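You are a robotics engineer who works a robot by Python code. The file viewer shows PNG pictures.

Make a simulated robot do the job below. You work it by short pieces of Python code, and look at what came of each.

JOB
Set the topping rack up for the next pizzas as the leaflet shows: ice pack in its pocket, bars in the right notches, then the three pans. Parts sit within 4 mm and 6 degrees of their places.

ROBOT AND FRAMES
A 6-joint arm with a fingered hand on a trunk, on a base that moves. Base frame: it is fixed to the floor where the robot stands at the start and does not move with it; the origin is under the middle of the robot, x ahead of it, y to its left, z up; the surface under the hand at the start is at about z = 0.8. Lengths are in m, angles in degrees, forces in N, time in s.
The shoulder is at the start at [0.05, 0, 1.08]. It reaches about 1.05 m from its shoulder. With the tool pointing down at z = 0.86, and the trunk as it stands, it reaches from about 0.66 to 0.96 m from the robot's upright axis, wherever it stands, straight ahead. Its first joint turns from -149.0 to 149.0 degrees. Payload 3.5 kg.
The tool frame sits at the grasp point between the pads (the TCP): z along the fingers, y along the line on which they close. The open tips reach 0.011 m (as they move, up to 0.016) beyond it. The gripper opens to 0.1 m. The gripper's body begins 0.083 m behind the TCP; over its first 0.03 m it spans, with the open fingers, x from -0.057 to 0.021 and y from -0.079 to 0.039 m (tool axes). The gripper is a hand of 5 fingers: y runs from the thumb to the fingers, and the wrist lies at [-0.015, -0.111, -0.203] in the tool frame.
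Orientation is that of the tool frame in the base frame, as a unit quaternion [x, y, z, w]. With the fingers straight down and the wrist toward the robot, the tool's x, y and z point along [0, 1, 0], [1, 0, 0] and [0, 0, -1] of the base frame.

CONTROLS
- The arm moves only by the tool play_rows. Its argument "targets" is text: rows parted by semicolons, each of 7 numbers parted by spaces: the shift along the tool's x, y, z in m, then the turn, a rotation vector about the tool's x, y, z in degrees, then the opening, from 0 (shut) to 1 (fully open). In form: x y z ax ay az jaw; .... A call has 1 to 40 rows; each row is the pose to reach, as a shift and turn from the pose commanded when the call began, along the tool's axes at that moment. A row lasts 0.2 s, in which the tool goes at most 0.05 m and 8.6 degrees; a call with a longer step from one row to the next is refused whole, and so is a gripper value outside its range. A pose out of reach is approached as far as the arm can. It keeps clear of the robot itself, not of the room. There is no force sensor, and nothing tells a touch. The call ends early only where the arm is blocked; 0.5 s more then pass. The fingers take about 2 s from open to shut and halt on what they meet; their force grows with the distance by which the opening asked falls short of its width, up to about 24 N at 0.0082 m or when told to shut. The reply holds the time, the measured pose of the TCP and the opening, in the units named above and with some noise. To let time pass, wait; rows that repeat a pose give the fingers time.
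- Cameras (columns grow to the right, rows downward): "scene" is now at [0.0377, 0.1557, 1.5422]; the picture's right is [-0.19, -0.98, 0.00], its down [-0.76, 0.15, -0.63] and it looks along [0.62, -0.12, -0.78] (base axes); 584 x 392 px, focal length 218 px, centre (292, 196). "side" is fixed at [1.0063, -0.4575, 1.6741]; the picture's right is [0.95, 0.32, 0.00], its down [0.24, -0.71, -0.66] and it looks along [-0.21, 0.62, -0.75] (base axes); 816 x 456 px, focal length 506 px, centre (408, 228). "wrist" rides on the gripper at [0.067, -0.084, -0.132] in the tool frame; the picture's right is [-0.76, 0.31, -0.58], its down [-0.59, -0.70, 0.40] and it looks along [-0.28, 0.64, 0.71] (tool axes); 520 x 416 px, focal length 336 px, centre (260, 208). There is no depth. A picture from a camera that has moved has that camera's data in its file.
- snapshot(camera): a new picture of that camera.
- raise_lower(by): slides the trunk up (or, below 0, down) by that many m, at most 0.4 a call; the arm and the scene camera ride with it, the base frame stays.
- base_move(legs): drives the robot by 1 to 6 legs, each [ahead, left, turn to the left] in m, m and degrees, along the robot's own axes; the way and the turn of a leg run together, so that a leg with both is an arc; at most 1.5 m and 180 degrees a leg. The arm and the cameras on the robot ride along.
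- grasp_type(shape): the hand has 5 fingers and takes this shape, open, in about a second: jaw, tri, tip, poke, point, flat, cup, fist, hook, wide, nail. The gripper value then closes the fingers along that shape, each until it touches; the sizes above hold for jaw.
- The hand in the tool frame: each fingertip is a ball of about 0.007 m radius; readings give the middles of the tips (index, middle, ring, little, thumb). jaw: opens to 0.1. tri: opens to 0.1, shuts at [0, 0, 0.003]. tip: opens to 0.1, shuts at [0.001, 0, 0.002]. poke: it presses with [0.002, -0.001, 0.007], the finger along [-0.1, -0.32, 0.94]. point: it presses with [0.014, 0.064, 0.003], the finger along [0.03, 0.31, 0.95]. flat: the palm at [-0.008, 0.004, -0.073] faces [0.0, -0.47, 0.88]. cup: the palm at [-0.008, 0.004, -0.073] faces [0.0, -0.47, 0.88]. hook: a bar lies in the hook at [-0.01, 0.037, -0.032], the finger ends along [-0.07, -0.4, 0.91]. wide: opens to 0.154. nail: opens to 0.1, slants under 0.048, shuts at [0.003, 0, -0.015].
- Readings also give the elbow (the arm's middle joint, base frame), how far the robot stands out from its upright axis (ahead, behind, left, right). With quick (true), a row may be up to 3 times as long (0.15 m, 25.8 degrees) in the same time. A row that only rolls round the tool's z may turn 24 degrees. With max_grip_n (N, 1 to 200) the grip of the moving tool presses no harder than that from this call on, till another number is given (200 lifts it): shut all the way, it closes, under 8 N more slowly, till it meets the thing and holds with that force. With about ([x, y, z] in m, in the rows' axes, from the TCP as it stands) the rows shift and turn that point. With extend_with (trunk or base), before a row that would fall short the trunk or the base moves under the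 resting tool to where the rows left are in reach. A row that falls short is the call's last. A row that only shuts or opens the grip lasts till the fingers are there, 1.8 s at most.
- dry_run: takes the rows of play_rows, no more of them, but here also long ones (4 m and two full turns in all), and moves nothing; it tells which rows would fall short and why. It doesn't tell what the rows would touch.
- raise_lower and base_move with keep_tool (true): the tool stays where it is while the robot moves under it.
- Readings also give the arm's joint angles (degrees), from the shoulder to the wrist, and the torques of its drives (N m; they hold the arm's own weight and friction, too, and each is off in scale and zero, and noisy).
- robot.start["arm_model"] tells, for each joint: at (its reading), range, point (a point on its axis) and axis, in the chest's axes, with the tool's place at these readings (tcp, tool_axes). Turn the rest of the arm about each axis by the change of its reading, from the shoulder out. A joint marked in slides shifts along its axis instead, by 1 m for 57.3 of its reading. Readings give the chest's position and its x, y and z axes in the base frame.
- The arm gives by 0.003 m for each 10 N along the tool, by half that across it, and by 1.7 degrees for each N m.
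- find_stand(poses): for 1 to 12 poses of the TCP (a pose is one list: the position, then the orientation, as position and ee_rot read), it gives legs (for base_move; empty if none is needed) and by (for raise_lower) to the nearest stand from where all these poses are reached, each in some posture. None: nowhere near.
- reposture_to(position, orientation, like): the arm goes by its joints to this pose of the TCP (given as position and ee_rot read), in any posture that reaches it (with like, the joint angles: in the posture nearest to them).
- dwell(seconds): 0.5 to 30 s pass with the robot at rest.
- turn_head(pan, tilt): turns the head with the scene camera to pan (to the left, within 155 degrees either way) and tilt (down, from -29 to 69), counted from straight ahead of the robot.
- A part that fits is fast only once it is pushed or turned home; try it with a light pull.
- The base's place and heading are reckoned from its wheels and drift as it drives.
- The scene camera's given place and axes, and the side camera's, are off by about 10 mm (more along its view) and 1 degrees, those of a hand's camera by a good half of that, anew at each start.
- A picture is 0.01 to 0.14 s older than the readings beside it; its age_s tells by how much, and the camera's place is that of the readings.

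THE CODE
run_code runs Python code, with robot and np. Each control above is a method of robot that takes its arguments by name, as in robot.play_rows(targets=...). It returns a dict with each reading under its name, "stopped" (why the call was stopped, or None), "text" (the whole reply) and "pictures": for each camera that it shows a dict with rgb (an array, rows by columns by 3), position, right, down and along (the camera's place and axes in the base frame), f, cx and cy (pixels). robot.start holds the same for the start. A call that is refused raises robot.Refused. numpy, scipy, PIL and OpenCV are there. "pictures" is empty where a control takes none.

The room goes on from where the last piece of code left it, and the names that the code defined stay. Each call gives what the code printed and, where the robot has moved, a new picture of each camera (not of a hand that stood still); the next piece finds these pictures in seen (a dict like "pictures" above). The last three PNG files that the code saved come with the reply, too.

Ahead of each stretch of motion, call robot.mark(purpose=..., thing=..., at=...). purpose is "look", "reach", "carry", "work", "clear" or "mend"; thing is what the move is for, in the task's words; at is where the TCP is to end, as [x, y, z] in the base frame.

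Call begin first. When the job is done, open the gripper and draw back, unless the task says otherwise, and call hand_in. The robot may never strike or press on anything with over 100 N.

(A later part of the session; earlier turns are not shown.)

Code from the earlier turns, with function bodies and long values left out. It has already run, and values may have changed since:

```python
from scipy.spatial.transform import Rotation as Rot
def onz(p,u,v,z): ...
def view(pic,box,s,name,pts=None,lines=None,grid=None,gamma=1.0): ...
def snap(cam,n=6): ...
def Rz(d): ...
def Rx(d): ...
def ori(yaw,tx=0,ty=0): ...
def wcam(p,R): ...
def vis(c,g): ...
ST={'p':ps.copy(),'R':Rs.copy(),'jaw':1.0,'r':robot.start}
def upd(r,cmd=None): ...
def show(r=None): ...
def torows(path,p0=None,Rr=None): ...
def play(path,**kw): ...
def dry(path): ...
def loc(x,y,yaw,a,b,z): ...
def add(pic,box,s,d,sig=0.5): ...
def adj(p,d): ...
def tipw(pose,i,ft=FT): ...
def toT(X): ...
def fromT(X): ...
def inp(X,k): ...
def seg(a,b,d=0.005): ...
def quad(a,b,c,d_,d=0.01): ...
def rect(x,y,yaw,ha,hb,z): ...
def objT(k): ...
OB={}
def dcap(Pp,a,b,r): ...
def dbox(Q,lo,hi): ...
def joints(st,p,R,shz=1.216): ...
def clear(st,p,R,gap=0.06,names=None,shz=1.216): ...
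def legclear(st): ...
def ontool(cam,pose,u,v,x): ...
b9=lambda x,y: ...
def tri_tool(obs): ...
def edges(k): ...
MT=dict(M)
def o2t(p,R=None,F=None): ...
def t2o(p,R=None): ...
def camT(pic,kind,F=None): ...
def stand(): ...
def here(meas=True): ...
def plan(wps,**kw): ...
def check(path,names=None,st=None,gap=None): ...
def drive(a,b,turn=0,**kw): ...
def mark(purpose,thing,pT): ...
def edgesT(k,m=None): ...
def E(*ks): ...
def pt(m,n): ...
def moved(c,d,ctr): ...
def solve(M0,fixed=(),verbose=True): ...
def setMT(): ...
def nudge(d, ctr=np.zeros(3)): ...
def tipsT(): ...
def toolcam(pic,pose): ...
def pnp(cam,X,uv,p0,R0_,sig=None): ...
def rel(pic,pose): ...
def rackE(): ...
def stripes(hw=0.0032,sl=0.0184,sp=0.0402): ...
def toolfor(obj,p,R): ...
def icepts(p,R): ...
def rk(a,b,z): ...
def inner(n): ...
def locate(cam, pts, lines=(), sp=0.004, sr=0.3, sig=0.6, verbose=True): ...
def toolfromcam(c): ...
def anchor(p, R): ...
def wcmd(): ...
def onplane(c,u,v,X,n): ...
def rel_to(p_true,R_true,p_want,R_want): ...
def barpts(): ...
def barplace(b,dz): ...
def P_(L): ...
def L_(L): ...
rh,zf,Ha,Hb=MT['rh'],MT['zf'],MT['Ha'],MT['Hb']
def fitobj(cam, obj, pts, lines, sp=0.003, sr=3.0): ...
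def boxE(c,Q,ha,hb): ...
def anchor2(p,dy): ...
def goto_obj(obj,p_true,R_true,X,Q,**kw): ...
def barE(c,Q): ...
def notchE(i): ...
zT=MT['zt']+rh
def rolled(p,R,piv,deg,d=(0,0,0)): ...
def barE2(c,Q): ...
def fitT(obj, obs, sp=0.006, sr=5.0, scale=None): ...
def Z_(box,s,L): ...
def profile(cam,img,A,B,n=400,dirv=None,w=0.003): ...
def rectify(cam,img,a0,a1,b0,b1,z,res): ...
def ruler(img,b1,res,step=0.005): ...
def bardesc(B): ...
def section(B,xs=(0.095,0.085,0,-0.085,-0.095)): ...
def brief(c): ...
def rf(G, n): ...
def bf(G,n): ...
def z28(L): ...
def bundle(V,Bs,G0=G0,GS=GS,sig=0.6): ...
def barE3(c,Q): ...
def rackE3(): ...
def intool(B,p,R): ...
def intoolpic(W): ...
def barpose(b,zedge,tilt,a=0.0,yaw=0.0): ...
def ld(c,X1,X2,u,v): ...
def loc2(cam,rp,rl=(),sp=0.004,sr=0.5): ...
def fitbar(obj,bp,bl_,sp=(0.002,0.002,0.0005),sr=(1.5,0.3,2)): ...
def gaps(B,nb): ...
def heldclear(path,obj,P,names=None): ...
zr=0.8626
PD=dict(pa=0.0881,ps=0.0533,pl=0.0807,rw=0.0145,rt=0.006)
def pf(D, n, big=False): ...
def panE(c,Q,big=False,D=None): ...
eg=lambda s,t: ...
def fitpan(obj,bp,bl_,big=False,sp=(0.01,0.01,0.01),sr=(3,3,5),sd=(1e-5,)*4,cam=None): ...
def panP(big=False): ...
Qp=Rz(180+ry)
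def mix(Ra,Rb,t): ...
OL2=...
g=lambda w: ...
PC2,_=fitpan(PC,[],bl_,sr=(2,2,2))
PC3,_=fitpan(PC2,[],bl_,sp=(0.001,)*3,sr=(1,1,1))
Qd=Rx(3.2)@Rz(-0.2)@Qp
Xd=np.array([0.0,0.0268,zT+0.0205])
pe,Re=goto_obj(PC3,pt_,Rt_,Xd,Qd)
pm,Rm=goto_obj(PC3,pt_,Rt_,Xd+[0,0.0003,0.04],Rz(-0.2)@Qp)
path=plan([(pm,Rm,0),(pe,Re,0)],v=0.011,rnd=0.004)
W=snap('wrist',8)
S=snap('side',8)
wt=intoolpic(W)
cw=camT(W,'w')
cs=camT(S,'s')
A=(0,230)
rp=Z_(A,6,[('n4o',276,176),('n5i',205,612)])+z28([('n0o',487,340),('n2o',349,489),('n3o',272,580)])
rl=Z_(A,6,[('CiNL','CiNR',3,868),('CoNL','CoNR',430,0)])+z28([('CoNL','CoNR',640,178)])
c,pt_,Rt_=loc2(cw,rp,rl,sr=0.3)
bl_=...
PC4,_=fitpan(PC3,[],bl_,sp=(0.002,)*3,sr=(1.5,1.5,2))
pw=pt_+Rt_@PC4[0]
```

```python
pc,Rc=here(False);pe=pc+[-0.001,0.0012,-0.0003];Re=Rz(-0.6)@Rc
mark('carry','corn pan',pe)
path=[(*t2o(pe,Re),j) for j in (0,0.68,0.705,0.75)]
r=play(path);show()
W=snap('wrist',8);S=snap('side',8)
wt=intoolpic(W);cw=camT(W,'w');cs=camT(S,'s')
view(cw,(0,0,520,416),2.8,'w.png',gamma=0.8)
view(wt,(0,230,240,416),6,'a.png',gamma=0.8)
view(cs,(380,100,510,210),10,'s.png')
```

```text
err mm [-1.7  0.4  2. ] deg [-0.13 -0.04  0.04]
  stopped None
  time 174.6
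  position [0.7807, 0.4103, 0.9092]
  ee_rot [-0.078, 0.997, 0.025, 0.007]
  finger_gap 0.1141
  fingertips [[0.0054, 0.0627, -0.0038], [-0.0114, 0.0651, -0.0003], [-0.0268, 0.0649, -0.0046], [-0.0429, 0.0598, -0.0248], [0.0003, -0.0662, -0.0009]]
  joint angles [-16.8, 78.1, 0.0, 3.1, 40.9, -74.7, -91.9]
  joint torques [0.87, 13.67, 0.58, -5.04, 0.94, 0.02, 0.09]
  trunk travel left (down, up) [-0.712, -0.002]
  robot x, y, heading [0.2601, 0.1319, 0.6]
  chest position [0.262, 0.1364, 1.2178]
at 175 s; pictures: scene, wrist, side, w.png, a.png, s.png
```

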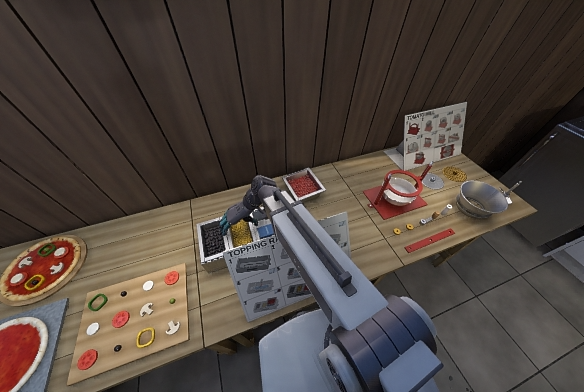

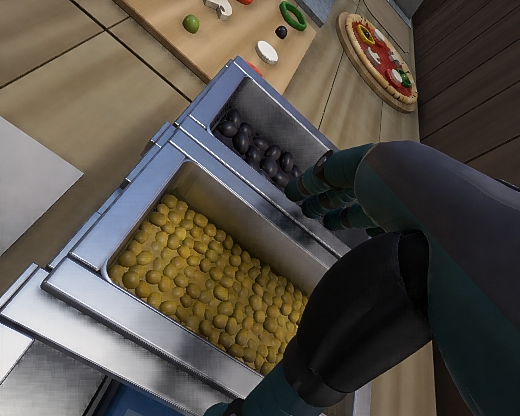

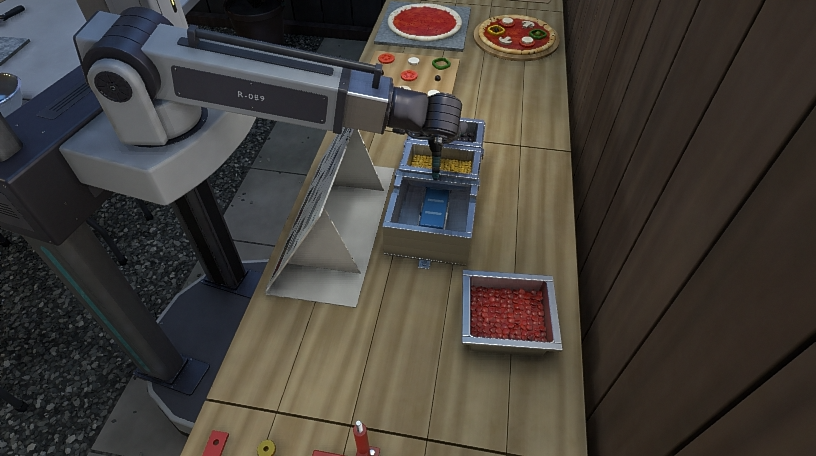

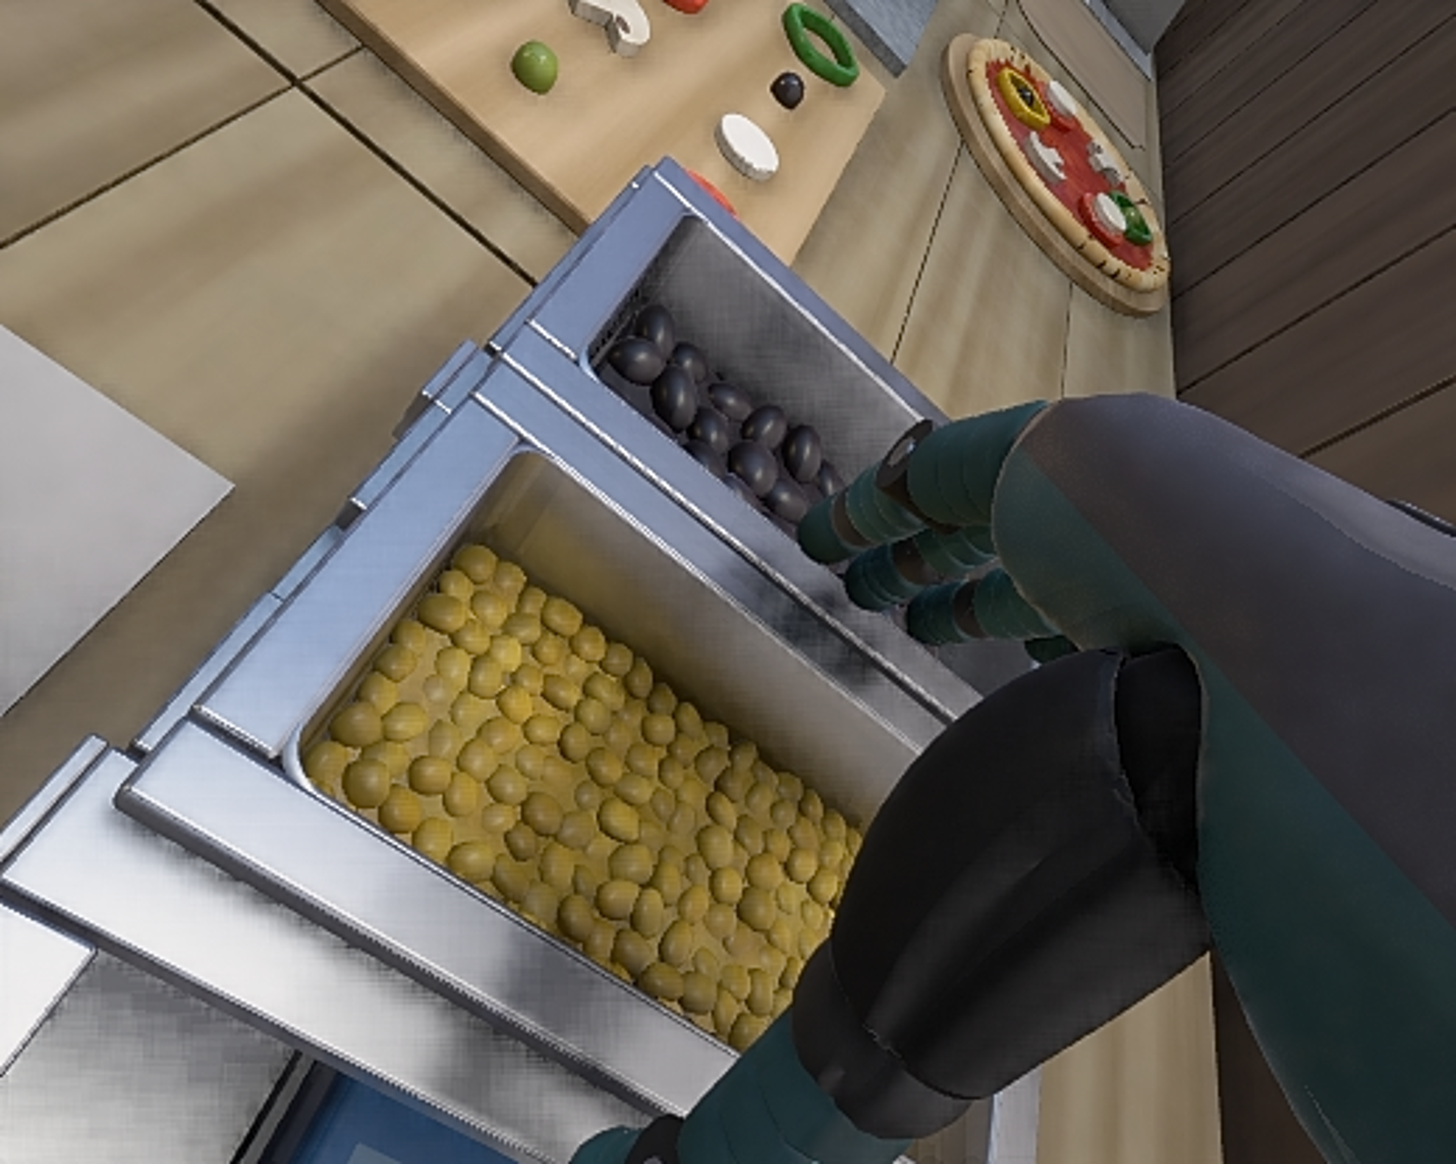

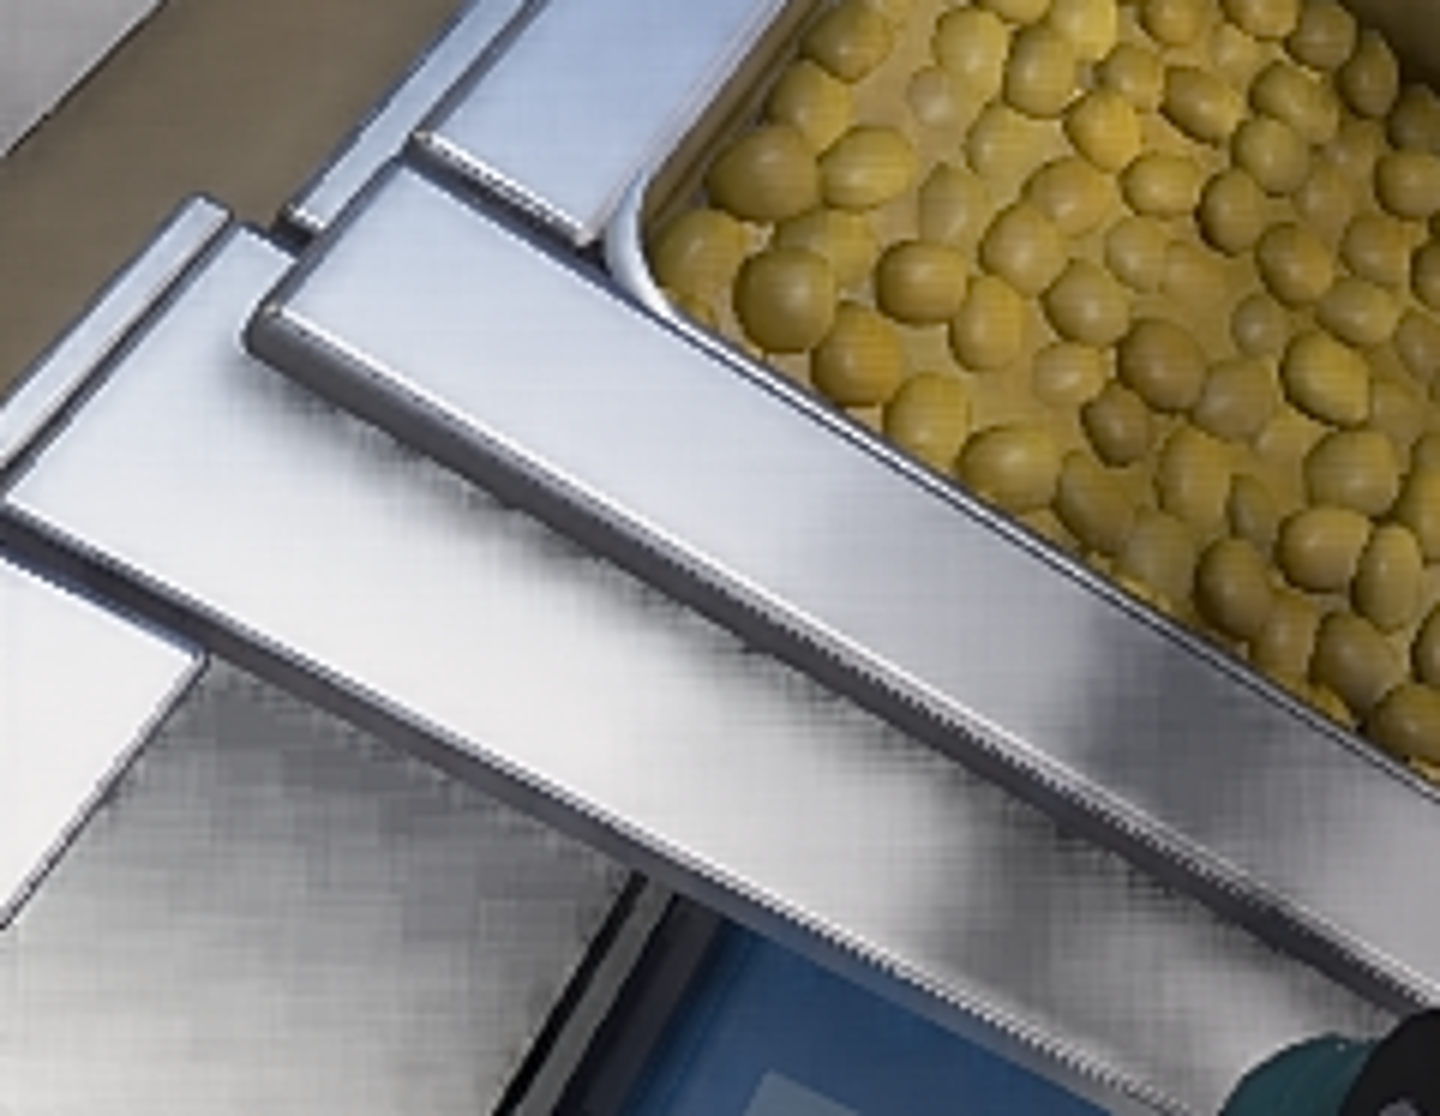

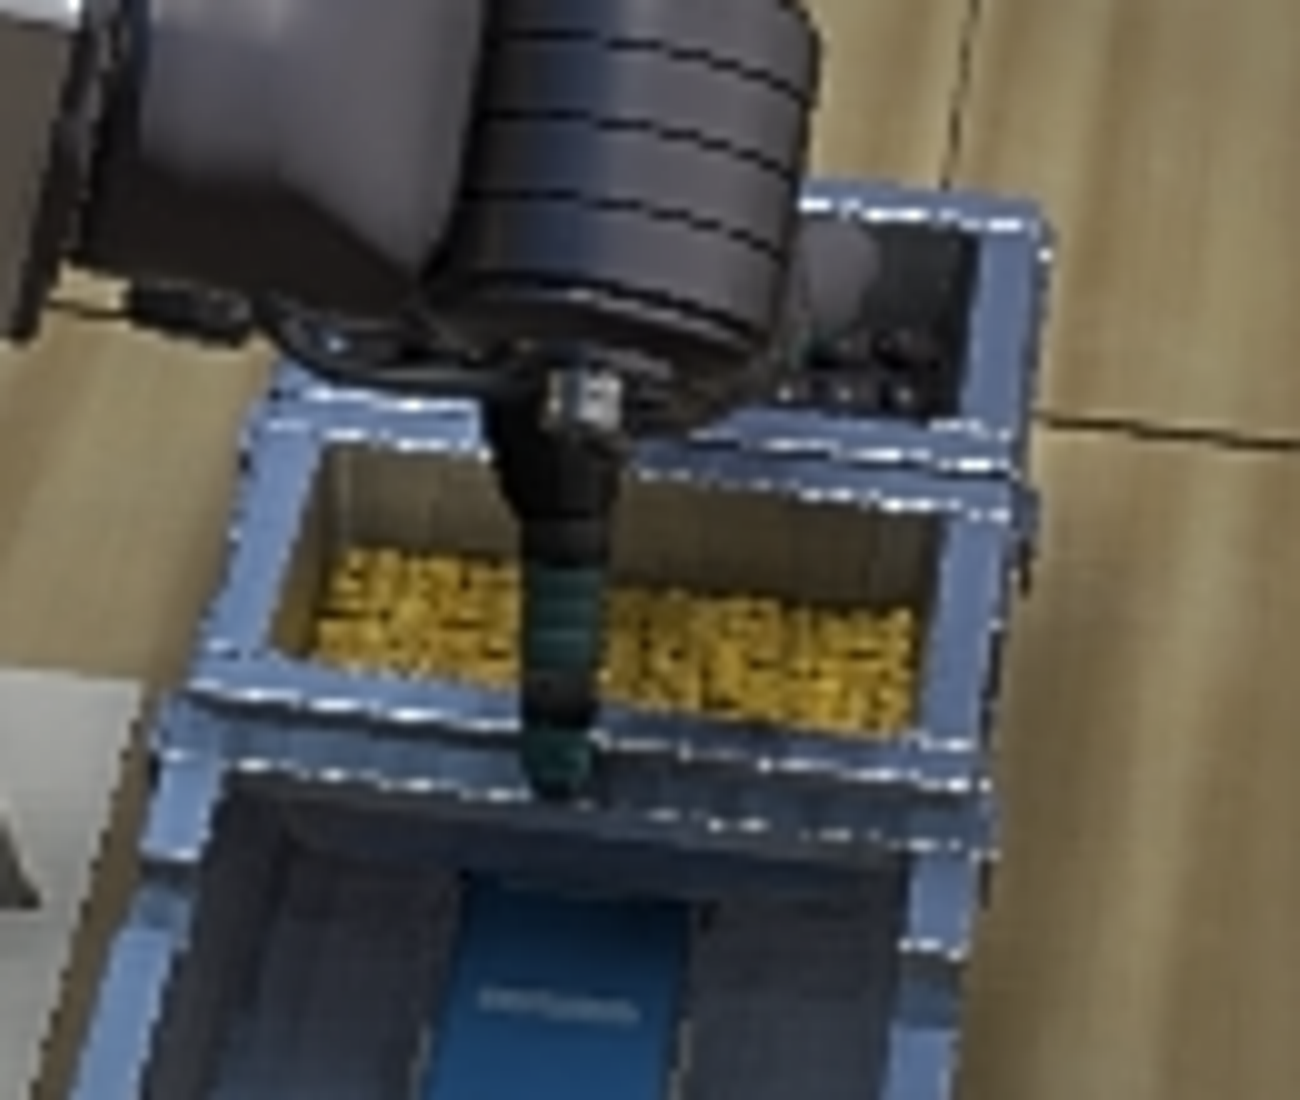

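```python
A=(0,230)
rp=Z_(A,6,[('n4o',278,214),('n5i',214,657)])+z28([('n0o',484,347),('n2o',348,500),('n3o',270,594)])
rl=Z_(A,6,[('CiNL','CiNR',3,930),('CoNL','CoNR',468,0)])+z28([('CoNL','CoNR',636,181)])
c,pt_,Rt_=loc2(cw,rp,rl,sr=0.3)
bl_=Z_(A,6,[(*eg('n','t'),528,0),(*eg('n','t'),255,312),(*eg('R','t'),270,332),(*eg('R','t'),800,645),(*eg('R','t'),1400,995)])+z28([(*eg('n','t'),492,367),(*eg('L','t'),505,364),(*eg('L','t'),750,558),(*eg('L','t'),945,722),(*eg('f','t'),1043,1070),(*eg('f','t'),1036,1150)])
CO,D_=fitpan((rk(0,0.027,rh+0.0085),Qp),[],bl_,sp=(0.003,)*3,sr=(1,1,1),cam=c)
print(CO[0]-[0,0,zT])
for n in('nRt','nLt','fRt','fLt'): print(n,np.round(CO[0]+CO[1]@pf(PD,n)-[0,0,zT],4))
view(c,(0,0,520,416),2.8,'w.png',lines=panE(*CO)[:1]+panE(*OL2)[:1],gamma=0.8)
Xr=np.array([MT['tx'],MT['ty'],zr]);Qr=Rz(180+MT['tyaw'])
view(cs,(450,260,575,365),11,'s.png',lines=panE(Xr,Qr,True))
```

```text
shift mm [ 3.8 -2.  -1.1] turn [ 0.26 -0.04  0.16] rms 0.71 sd [0.8 0.7 0.9]
[ 1.2  0.  -0.4 -0.1  0.9 -0.4 -0.1  0.7 -1.3 -0.1 -0.4  0.9 -0.9]
tool [-0.0027  0.028   0.9091] cmd [-0.0045  0.0282  0.9072] [0.24 0.02 0.18]
moved [0.2 0.8 0.5] [ 1.49 -0.23 -0.81] sd [0.1 0.2 0.4] [0.4  0.33 0.16] {'pa': np.float64(88.1), 'ps': np.float64(53.2), 'pl': 80.7, 'rw': np.float64(13.5), 'rt': np.float64(6.7)} [-0.2  0.3 -0.5  0.2  0.4 -0.2  0.6 -1.2  0.1  0.  -0.1]
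[-0.      0.0282  0.009 ]
nRt [-0.0889 -0.0236  0.0073]
nLt [-0.0873  0.0827  0.01  ]
fRt [ 0.0872 -0.0264  0.0079]
fLt [0.0889 0.08   0.0107]
at 175 s; pictures: w.png, s.png
```

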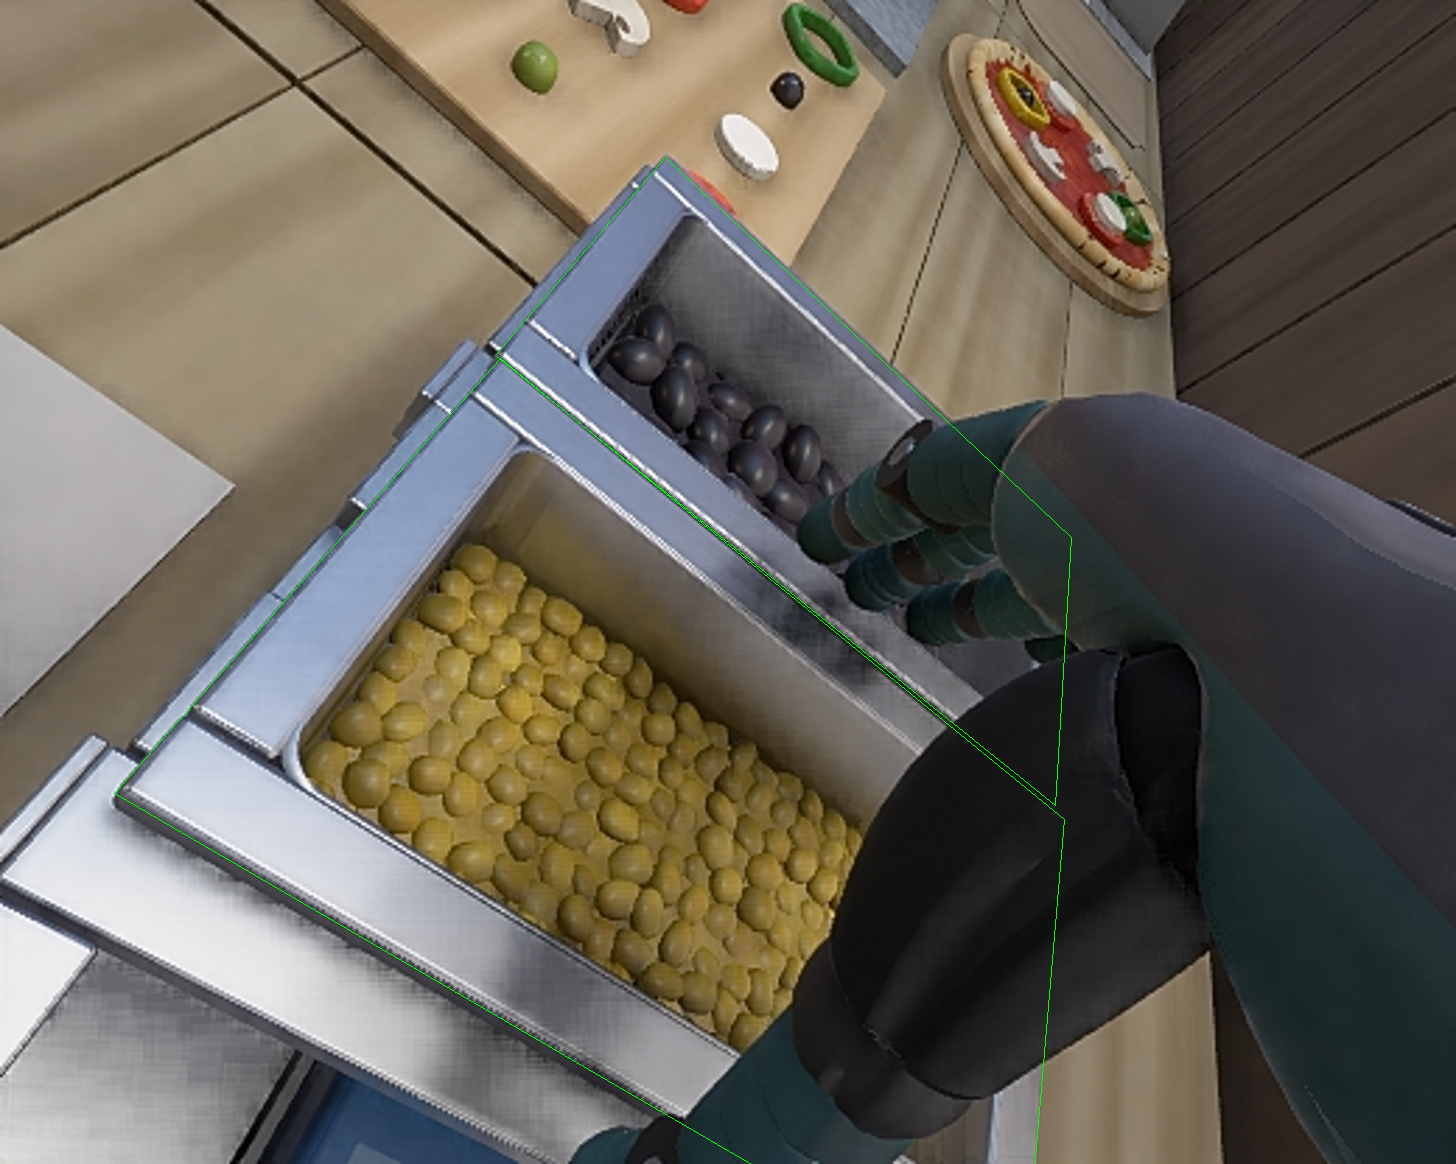

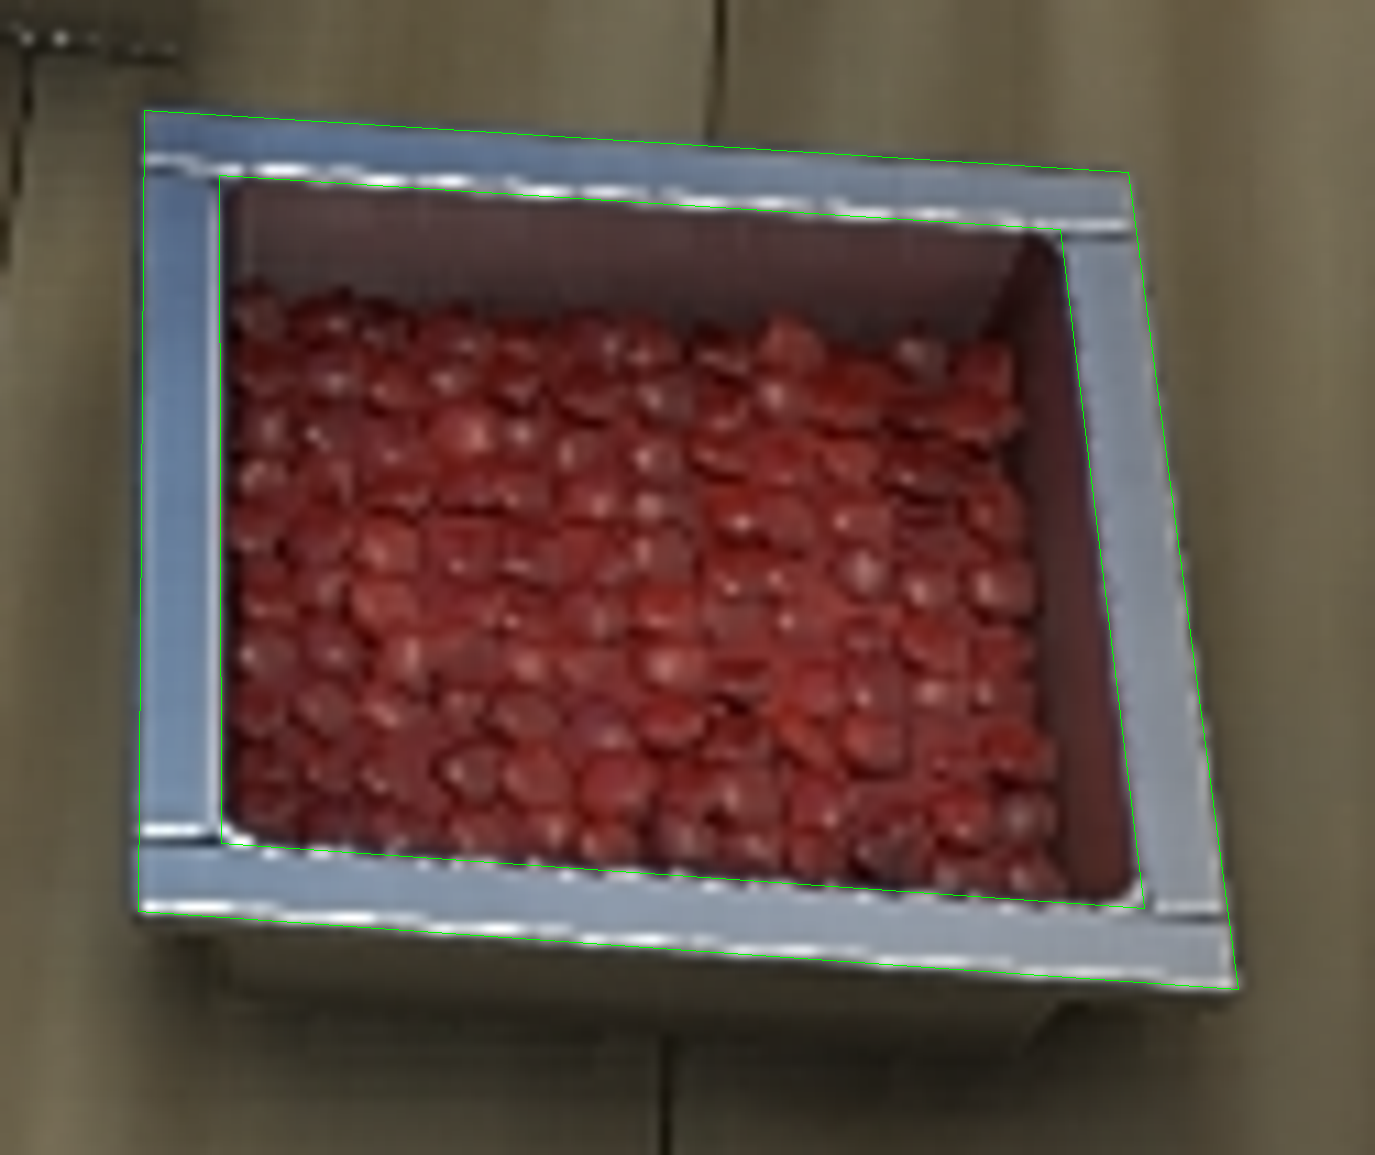

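```python
OB['corn']=CO[0]+panP()@CO[1].T
PANr=(np.array([-0.005,0.0005,-0.012]),Rx(-2.0)@np.diag([1.,-1,-1]))
pg,Rg=toolfor(PANr,Xr+[0,0,0.0005],Qr);pg=pg-[0.002,0.0,0.0012];print(pg,np.degrees(Rot.from_matrix(ori(95.5).T@Rg).as_rotvec()))
pc,Rc=here(False)
wps=[(pc+[0.003,-0.003,0.034],Rc,0.75),([0.085,-0.15,0.945],mix(Rc,Rg,0.6),0.66),(pg+[-0.006,0.012,0.075],Rg,0.60),(pg+[0,0,0.036],Rg,0.60)]
path=plan(wps,v=0.038,rnd=0.03)
check(path,names=['leaf','wall','rack','olive','corn','red','mill'],gap=0.11)
for p,R,j in path: print(np.round(o2t(p),3),round(j,2),end=' ')
check([(*t2o(pg,Rg),0.7)],names=['leaf','wall','rack','mill'],gap=0.104)
ps_,Rs_=toolfor(PANr,rk(0,-0.1085,rh+0.0075),Qp);check([(*t2o(ps_,Rs_),0.7)],names=['leaf'],gap=0.104)
print(robot.dry_run(targets=torows(path+[(*t2o(pg,Rg),0.6),(*t2o(pg+[0,0,0.11],Rg),0.6),(*t2o(ps_+[0,0,0.07],Rs_),0.6),(*t2o(ps_,Rs_),0.6)]))['text'][:300])
```

```text
[ 0.172  -0.3257  0.8499] [ 2.     -0.0003 -0.0194]
rows 14 L 0.537 0.767 j6 76 98 j7 -116 -91 {'leaf': (37, 'boom', 0), 'rack': (36, 'fing', 8), 'olive': (17, 'fing', 0), 'corn': (15, 'thumb', 0), 'red': (19, 'fing', 13)}
[-0.003  0.026  0.926] 0.75 [0.008 0.005 0.941] 0.74 [ 0.024 -0.026  0.942] 0.72 [ 0.04  -0.058  0.943] 0.71 [ 0.056 -0.091  0.944] 0.69 [ 0.072 -0.123  0.944] 0.67 [ 0.088 -0.155  0.944] 0.66 [ 0.103 -0.187  0.94 ] 0.65 [ 0.119 -0.219  0.937] 0.63 [ 0.135 -0.251  0.933] 0.62 [ 0.151 -0.283  0.929] 0.61 [ 0.164 -0.31   0.917] 0.6 [ 0.17  -0.322  0.898] 0.6 [ 0.172 -0.326  0.886] 0.6 rows 1 L 0.774 0.774 j6 94 94 j7 -118 -118 {'leaf': (28, 'slide', 0)}
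rows 1 L 0.54 0.54 j6 82 82 j7 -101 -101 {'leaf': (21, 'boom', 0)}
every row is in reach
fingertips at the last pose, as now bent (base frame): [[0.786, 0.336, 0.893], [0.803, 0.341, 0.89], [0.819, 0.343, 0.893], [0.835, 0.341, 0.914], [0.813, 0.21, 0.894]]
at 175 s; pictures: scene, wrist, side
```

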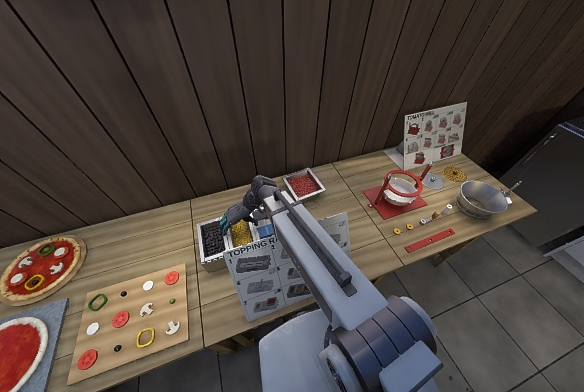

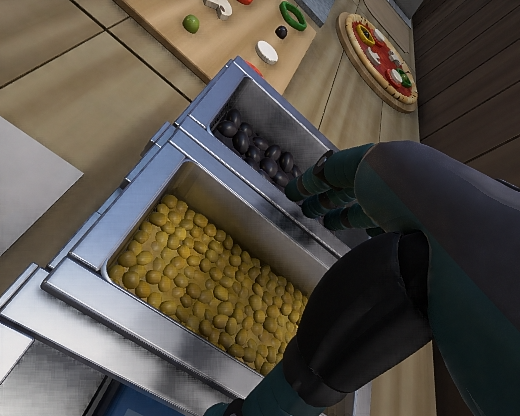

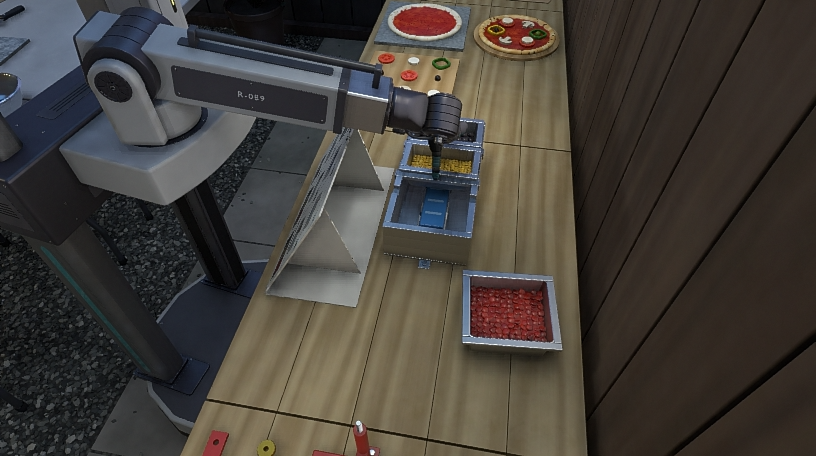

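```python
js=[0.75,0.75,0.75,0.70,0.65]+[0.60]*20
path=[(p,R,js[i]) for i,(p,R,j) in enumerate(path)]
mark('reach','red pan',pg)
r=play(path,max_grip_n=200);show()
W=snap('wrist',8);S=snap('side',8)
wt=intoolpic(W);cw=camT(W,'w');cs=camT(S,'s')
view(cw,(0,0,520,416),2.8,'w.png',lines=panE(Xr,Qr,True),gamma=0.8)
view(cs,(380,100,510,210),10,'s.png',lines=panE(CO[0]-[0,0,0.001],Rz(180-0.9))[:1])
view(cs,(450,240,590,365),9,'s2.png')
```

```text
err mm [-1.2  0.8  2.7] deg [-0.05 -0.21 -0.01]
  stopped None
  time 178.3
  position [1.0121, 0.0896, 0.8886]
  ee_rot [-0.128, 0.992, -0.018, 0.004]
  finger_gap 0.0922
  fingertips [[0.0054, 0.052, 0.0005], [-0.0115, 0.0527, 0.0043], [-0.0268, 0.055, 0.0006], [-0.042, 0.0516, -0.019], [0.0004, -0.0534, 0.0028]]
  joint angles [11.6, 80.8, 0.0, 16.2, 31.4, -96.4, -116.6]
  joint torques [-0.14, 19.04, 0.52, -3.98, 0.73, -0.16, 0.06]
  trunk travel left (down, up) [-0.712, -0.002]
  robot x, y, heading [0.2601, 0.1319, 0.6]
  chest position [0.2634, 0.1351, 1.2166]
at 178 s; pictures: scene, wrist, side, w.png, s.png, s2.png
```

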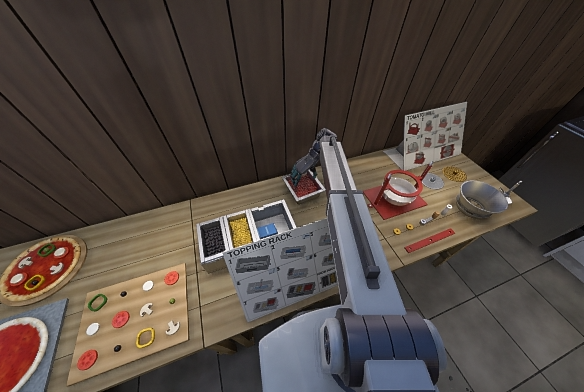

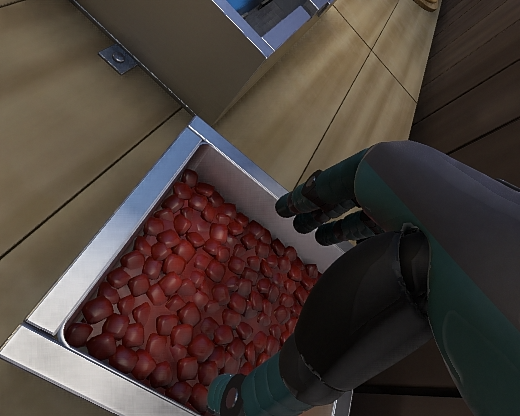

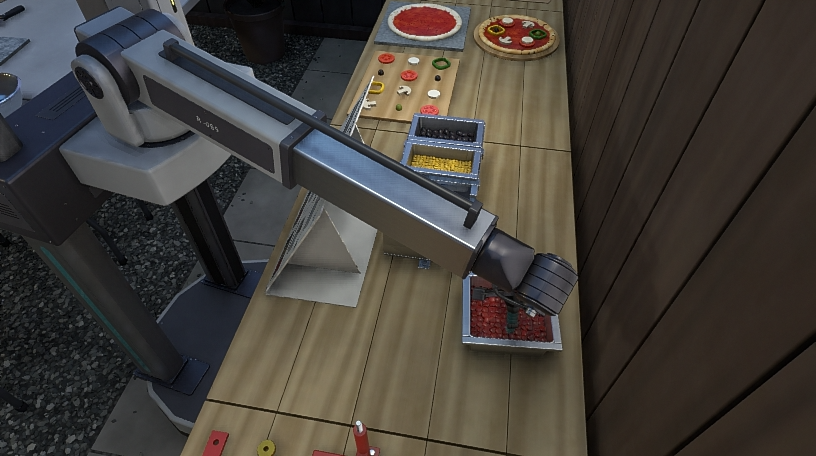

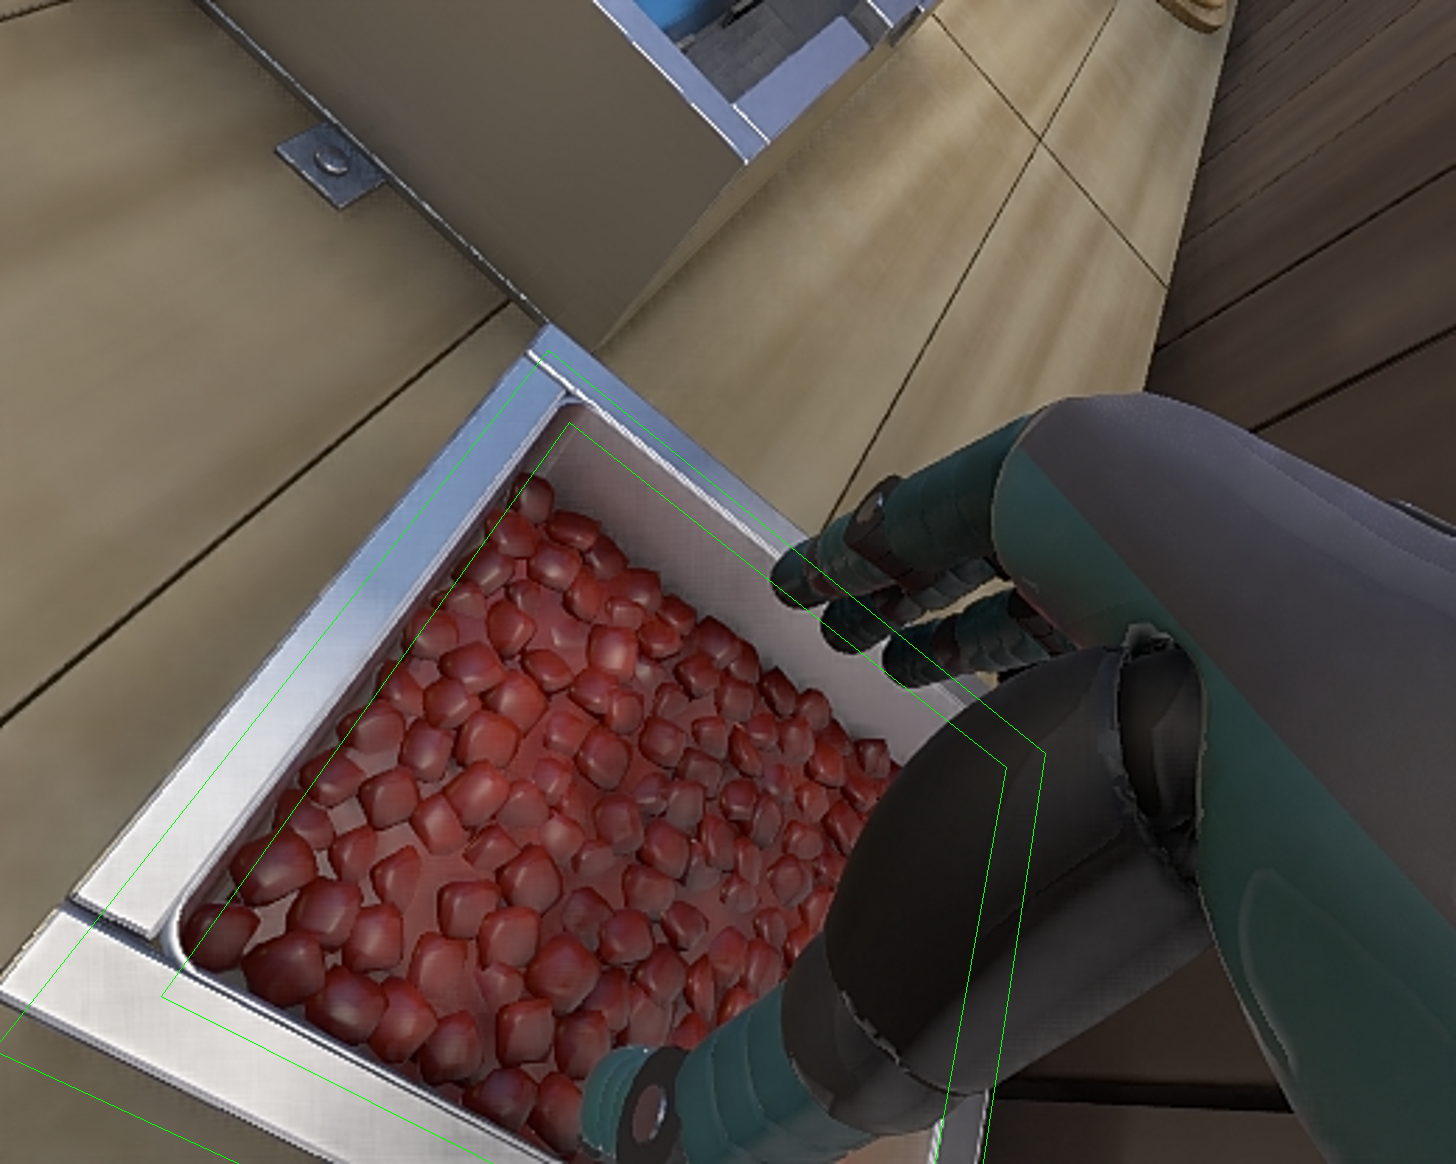

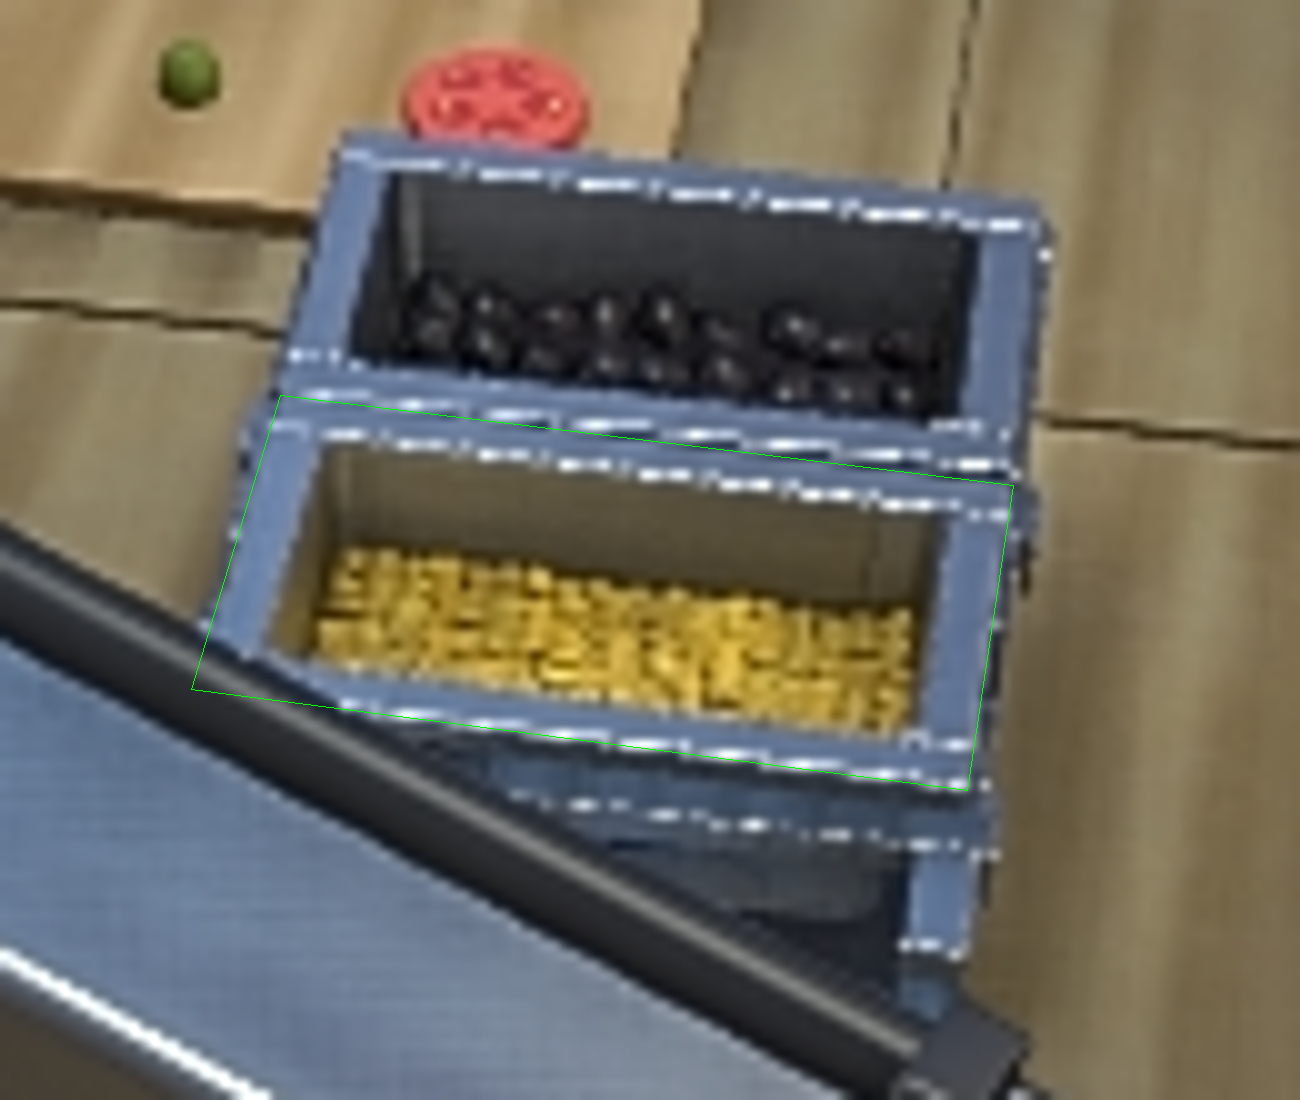

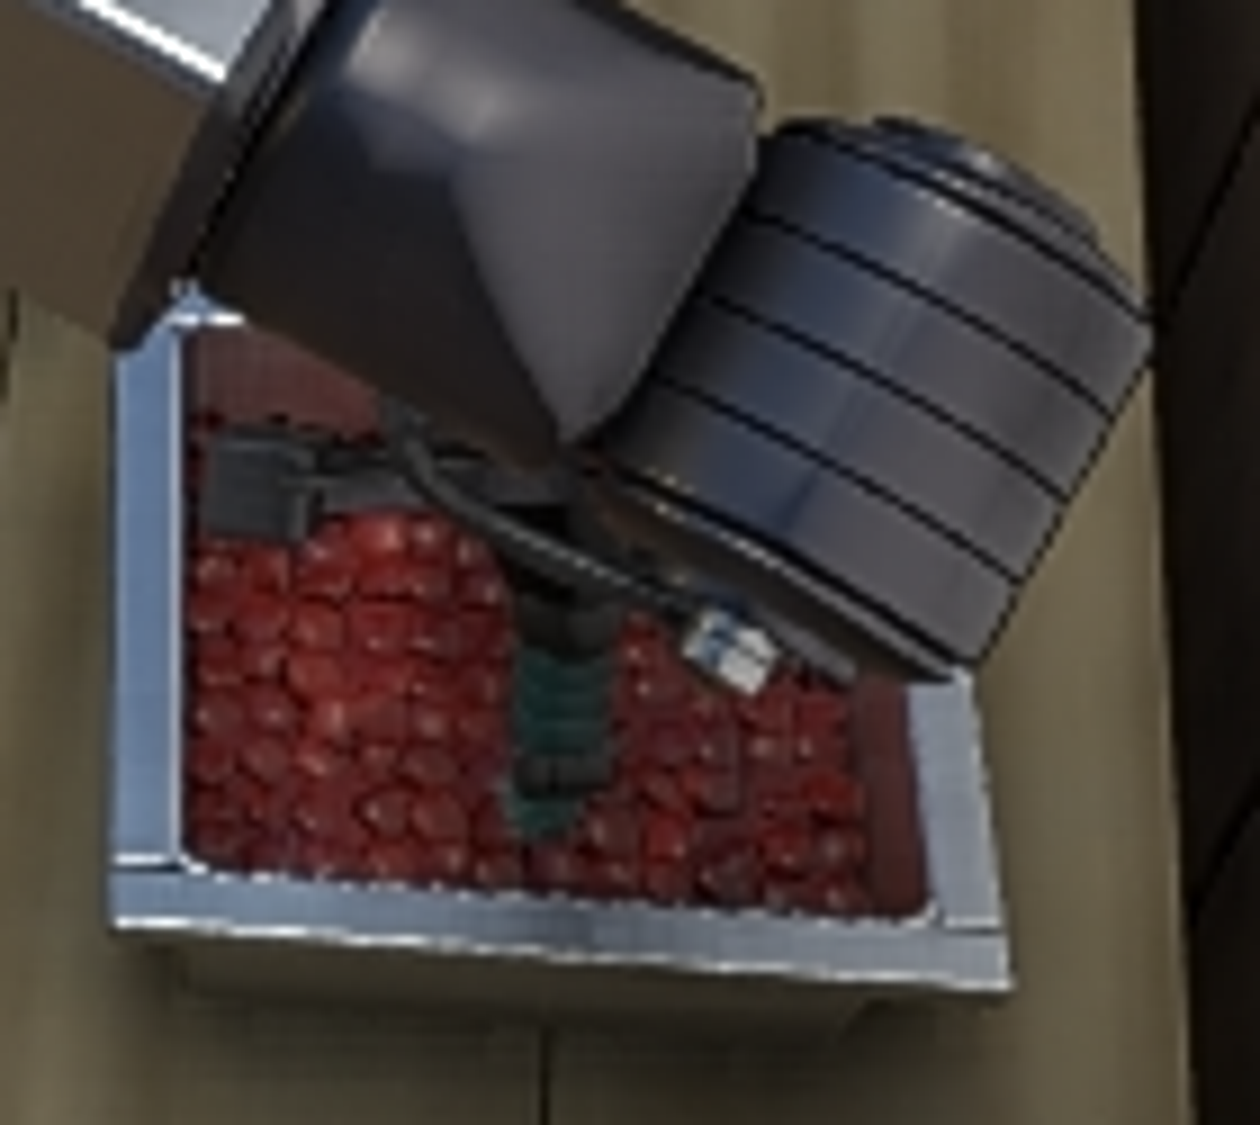

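```python
bl_=z28([(*eg('n','t'),543,327),(*eg('n','t'),300,627),(*eg('n','t'),0,973),(*eg('R','t'),5,1000),(*eg('R','t'),315,1162),(*eg('L','t'),552,325),(*eg('L','t'),700,432),(*eg('L','t'),820,530),(*eg('f','t'),988,1095),(*eg('f','t'),982,1155)])
p,R=here();P0=intool((Xr,Qr),p-[0,0,0.0023],R)
PR,D_=fitpan(P0,[],bl_,big=True,sr=(0.4,0.4,2))
print(PR[0],np.degrees(Rot.from_matrix(PR[1]@np.diag([1,-1,-1.])).as_rotvec()))
view(wt,(0,0,520,416),2.8,'w.png',lines=panE(*PR,True),gamma=0.75)
view(wt,(0,290,210,416),6.5,'a.png',lines=panE(*PR,True),gamma=0.75)
view(wt,(170,100,360,260),7,'b.png',lines=panE(*PR,True),gamma=0.6)
```

```text
bar in tool [-7.8  0.5 23.7] [-2.1   0.19 -0.02]
moved [ 3.   3.8 -1.7] [-0.86 -0.08  0.58] sd [0.2 0.3 0.5] [0.47 0.35 0.15] {'pa': np.float64(88.1), 'ps': 53.2, 'pl': np.float64(80.7), 'rw': np.float64(13.5), 'rt': np.float64(6.7)} [-0.5  2.1 -0.3 -0.9  2.2  3.3 -1.1 -1.7 -1.2  0.3]
[-0.0048  0.0043  0.022 ] [-2.9649  0.0977  0.5604]
at 178 s; pictures: w.png, a.png, b.png
```

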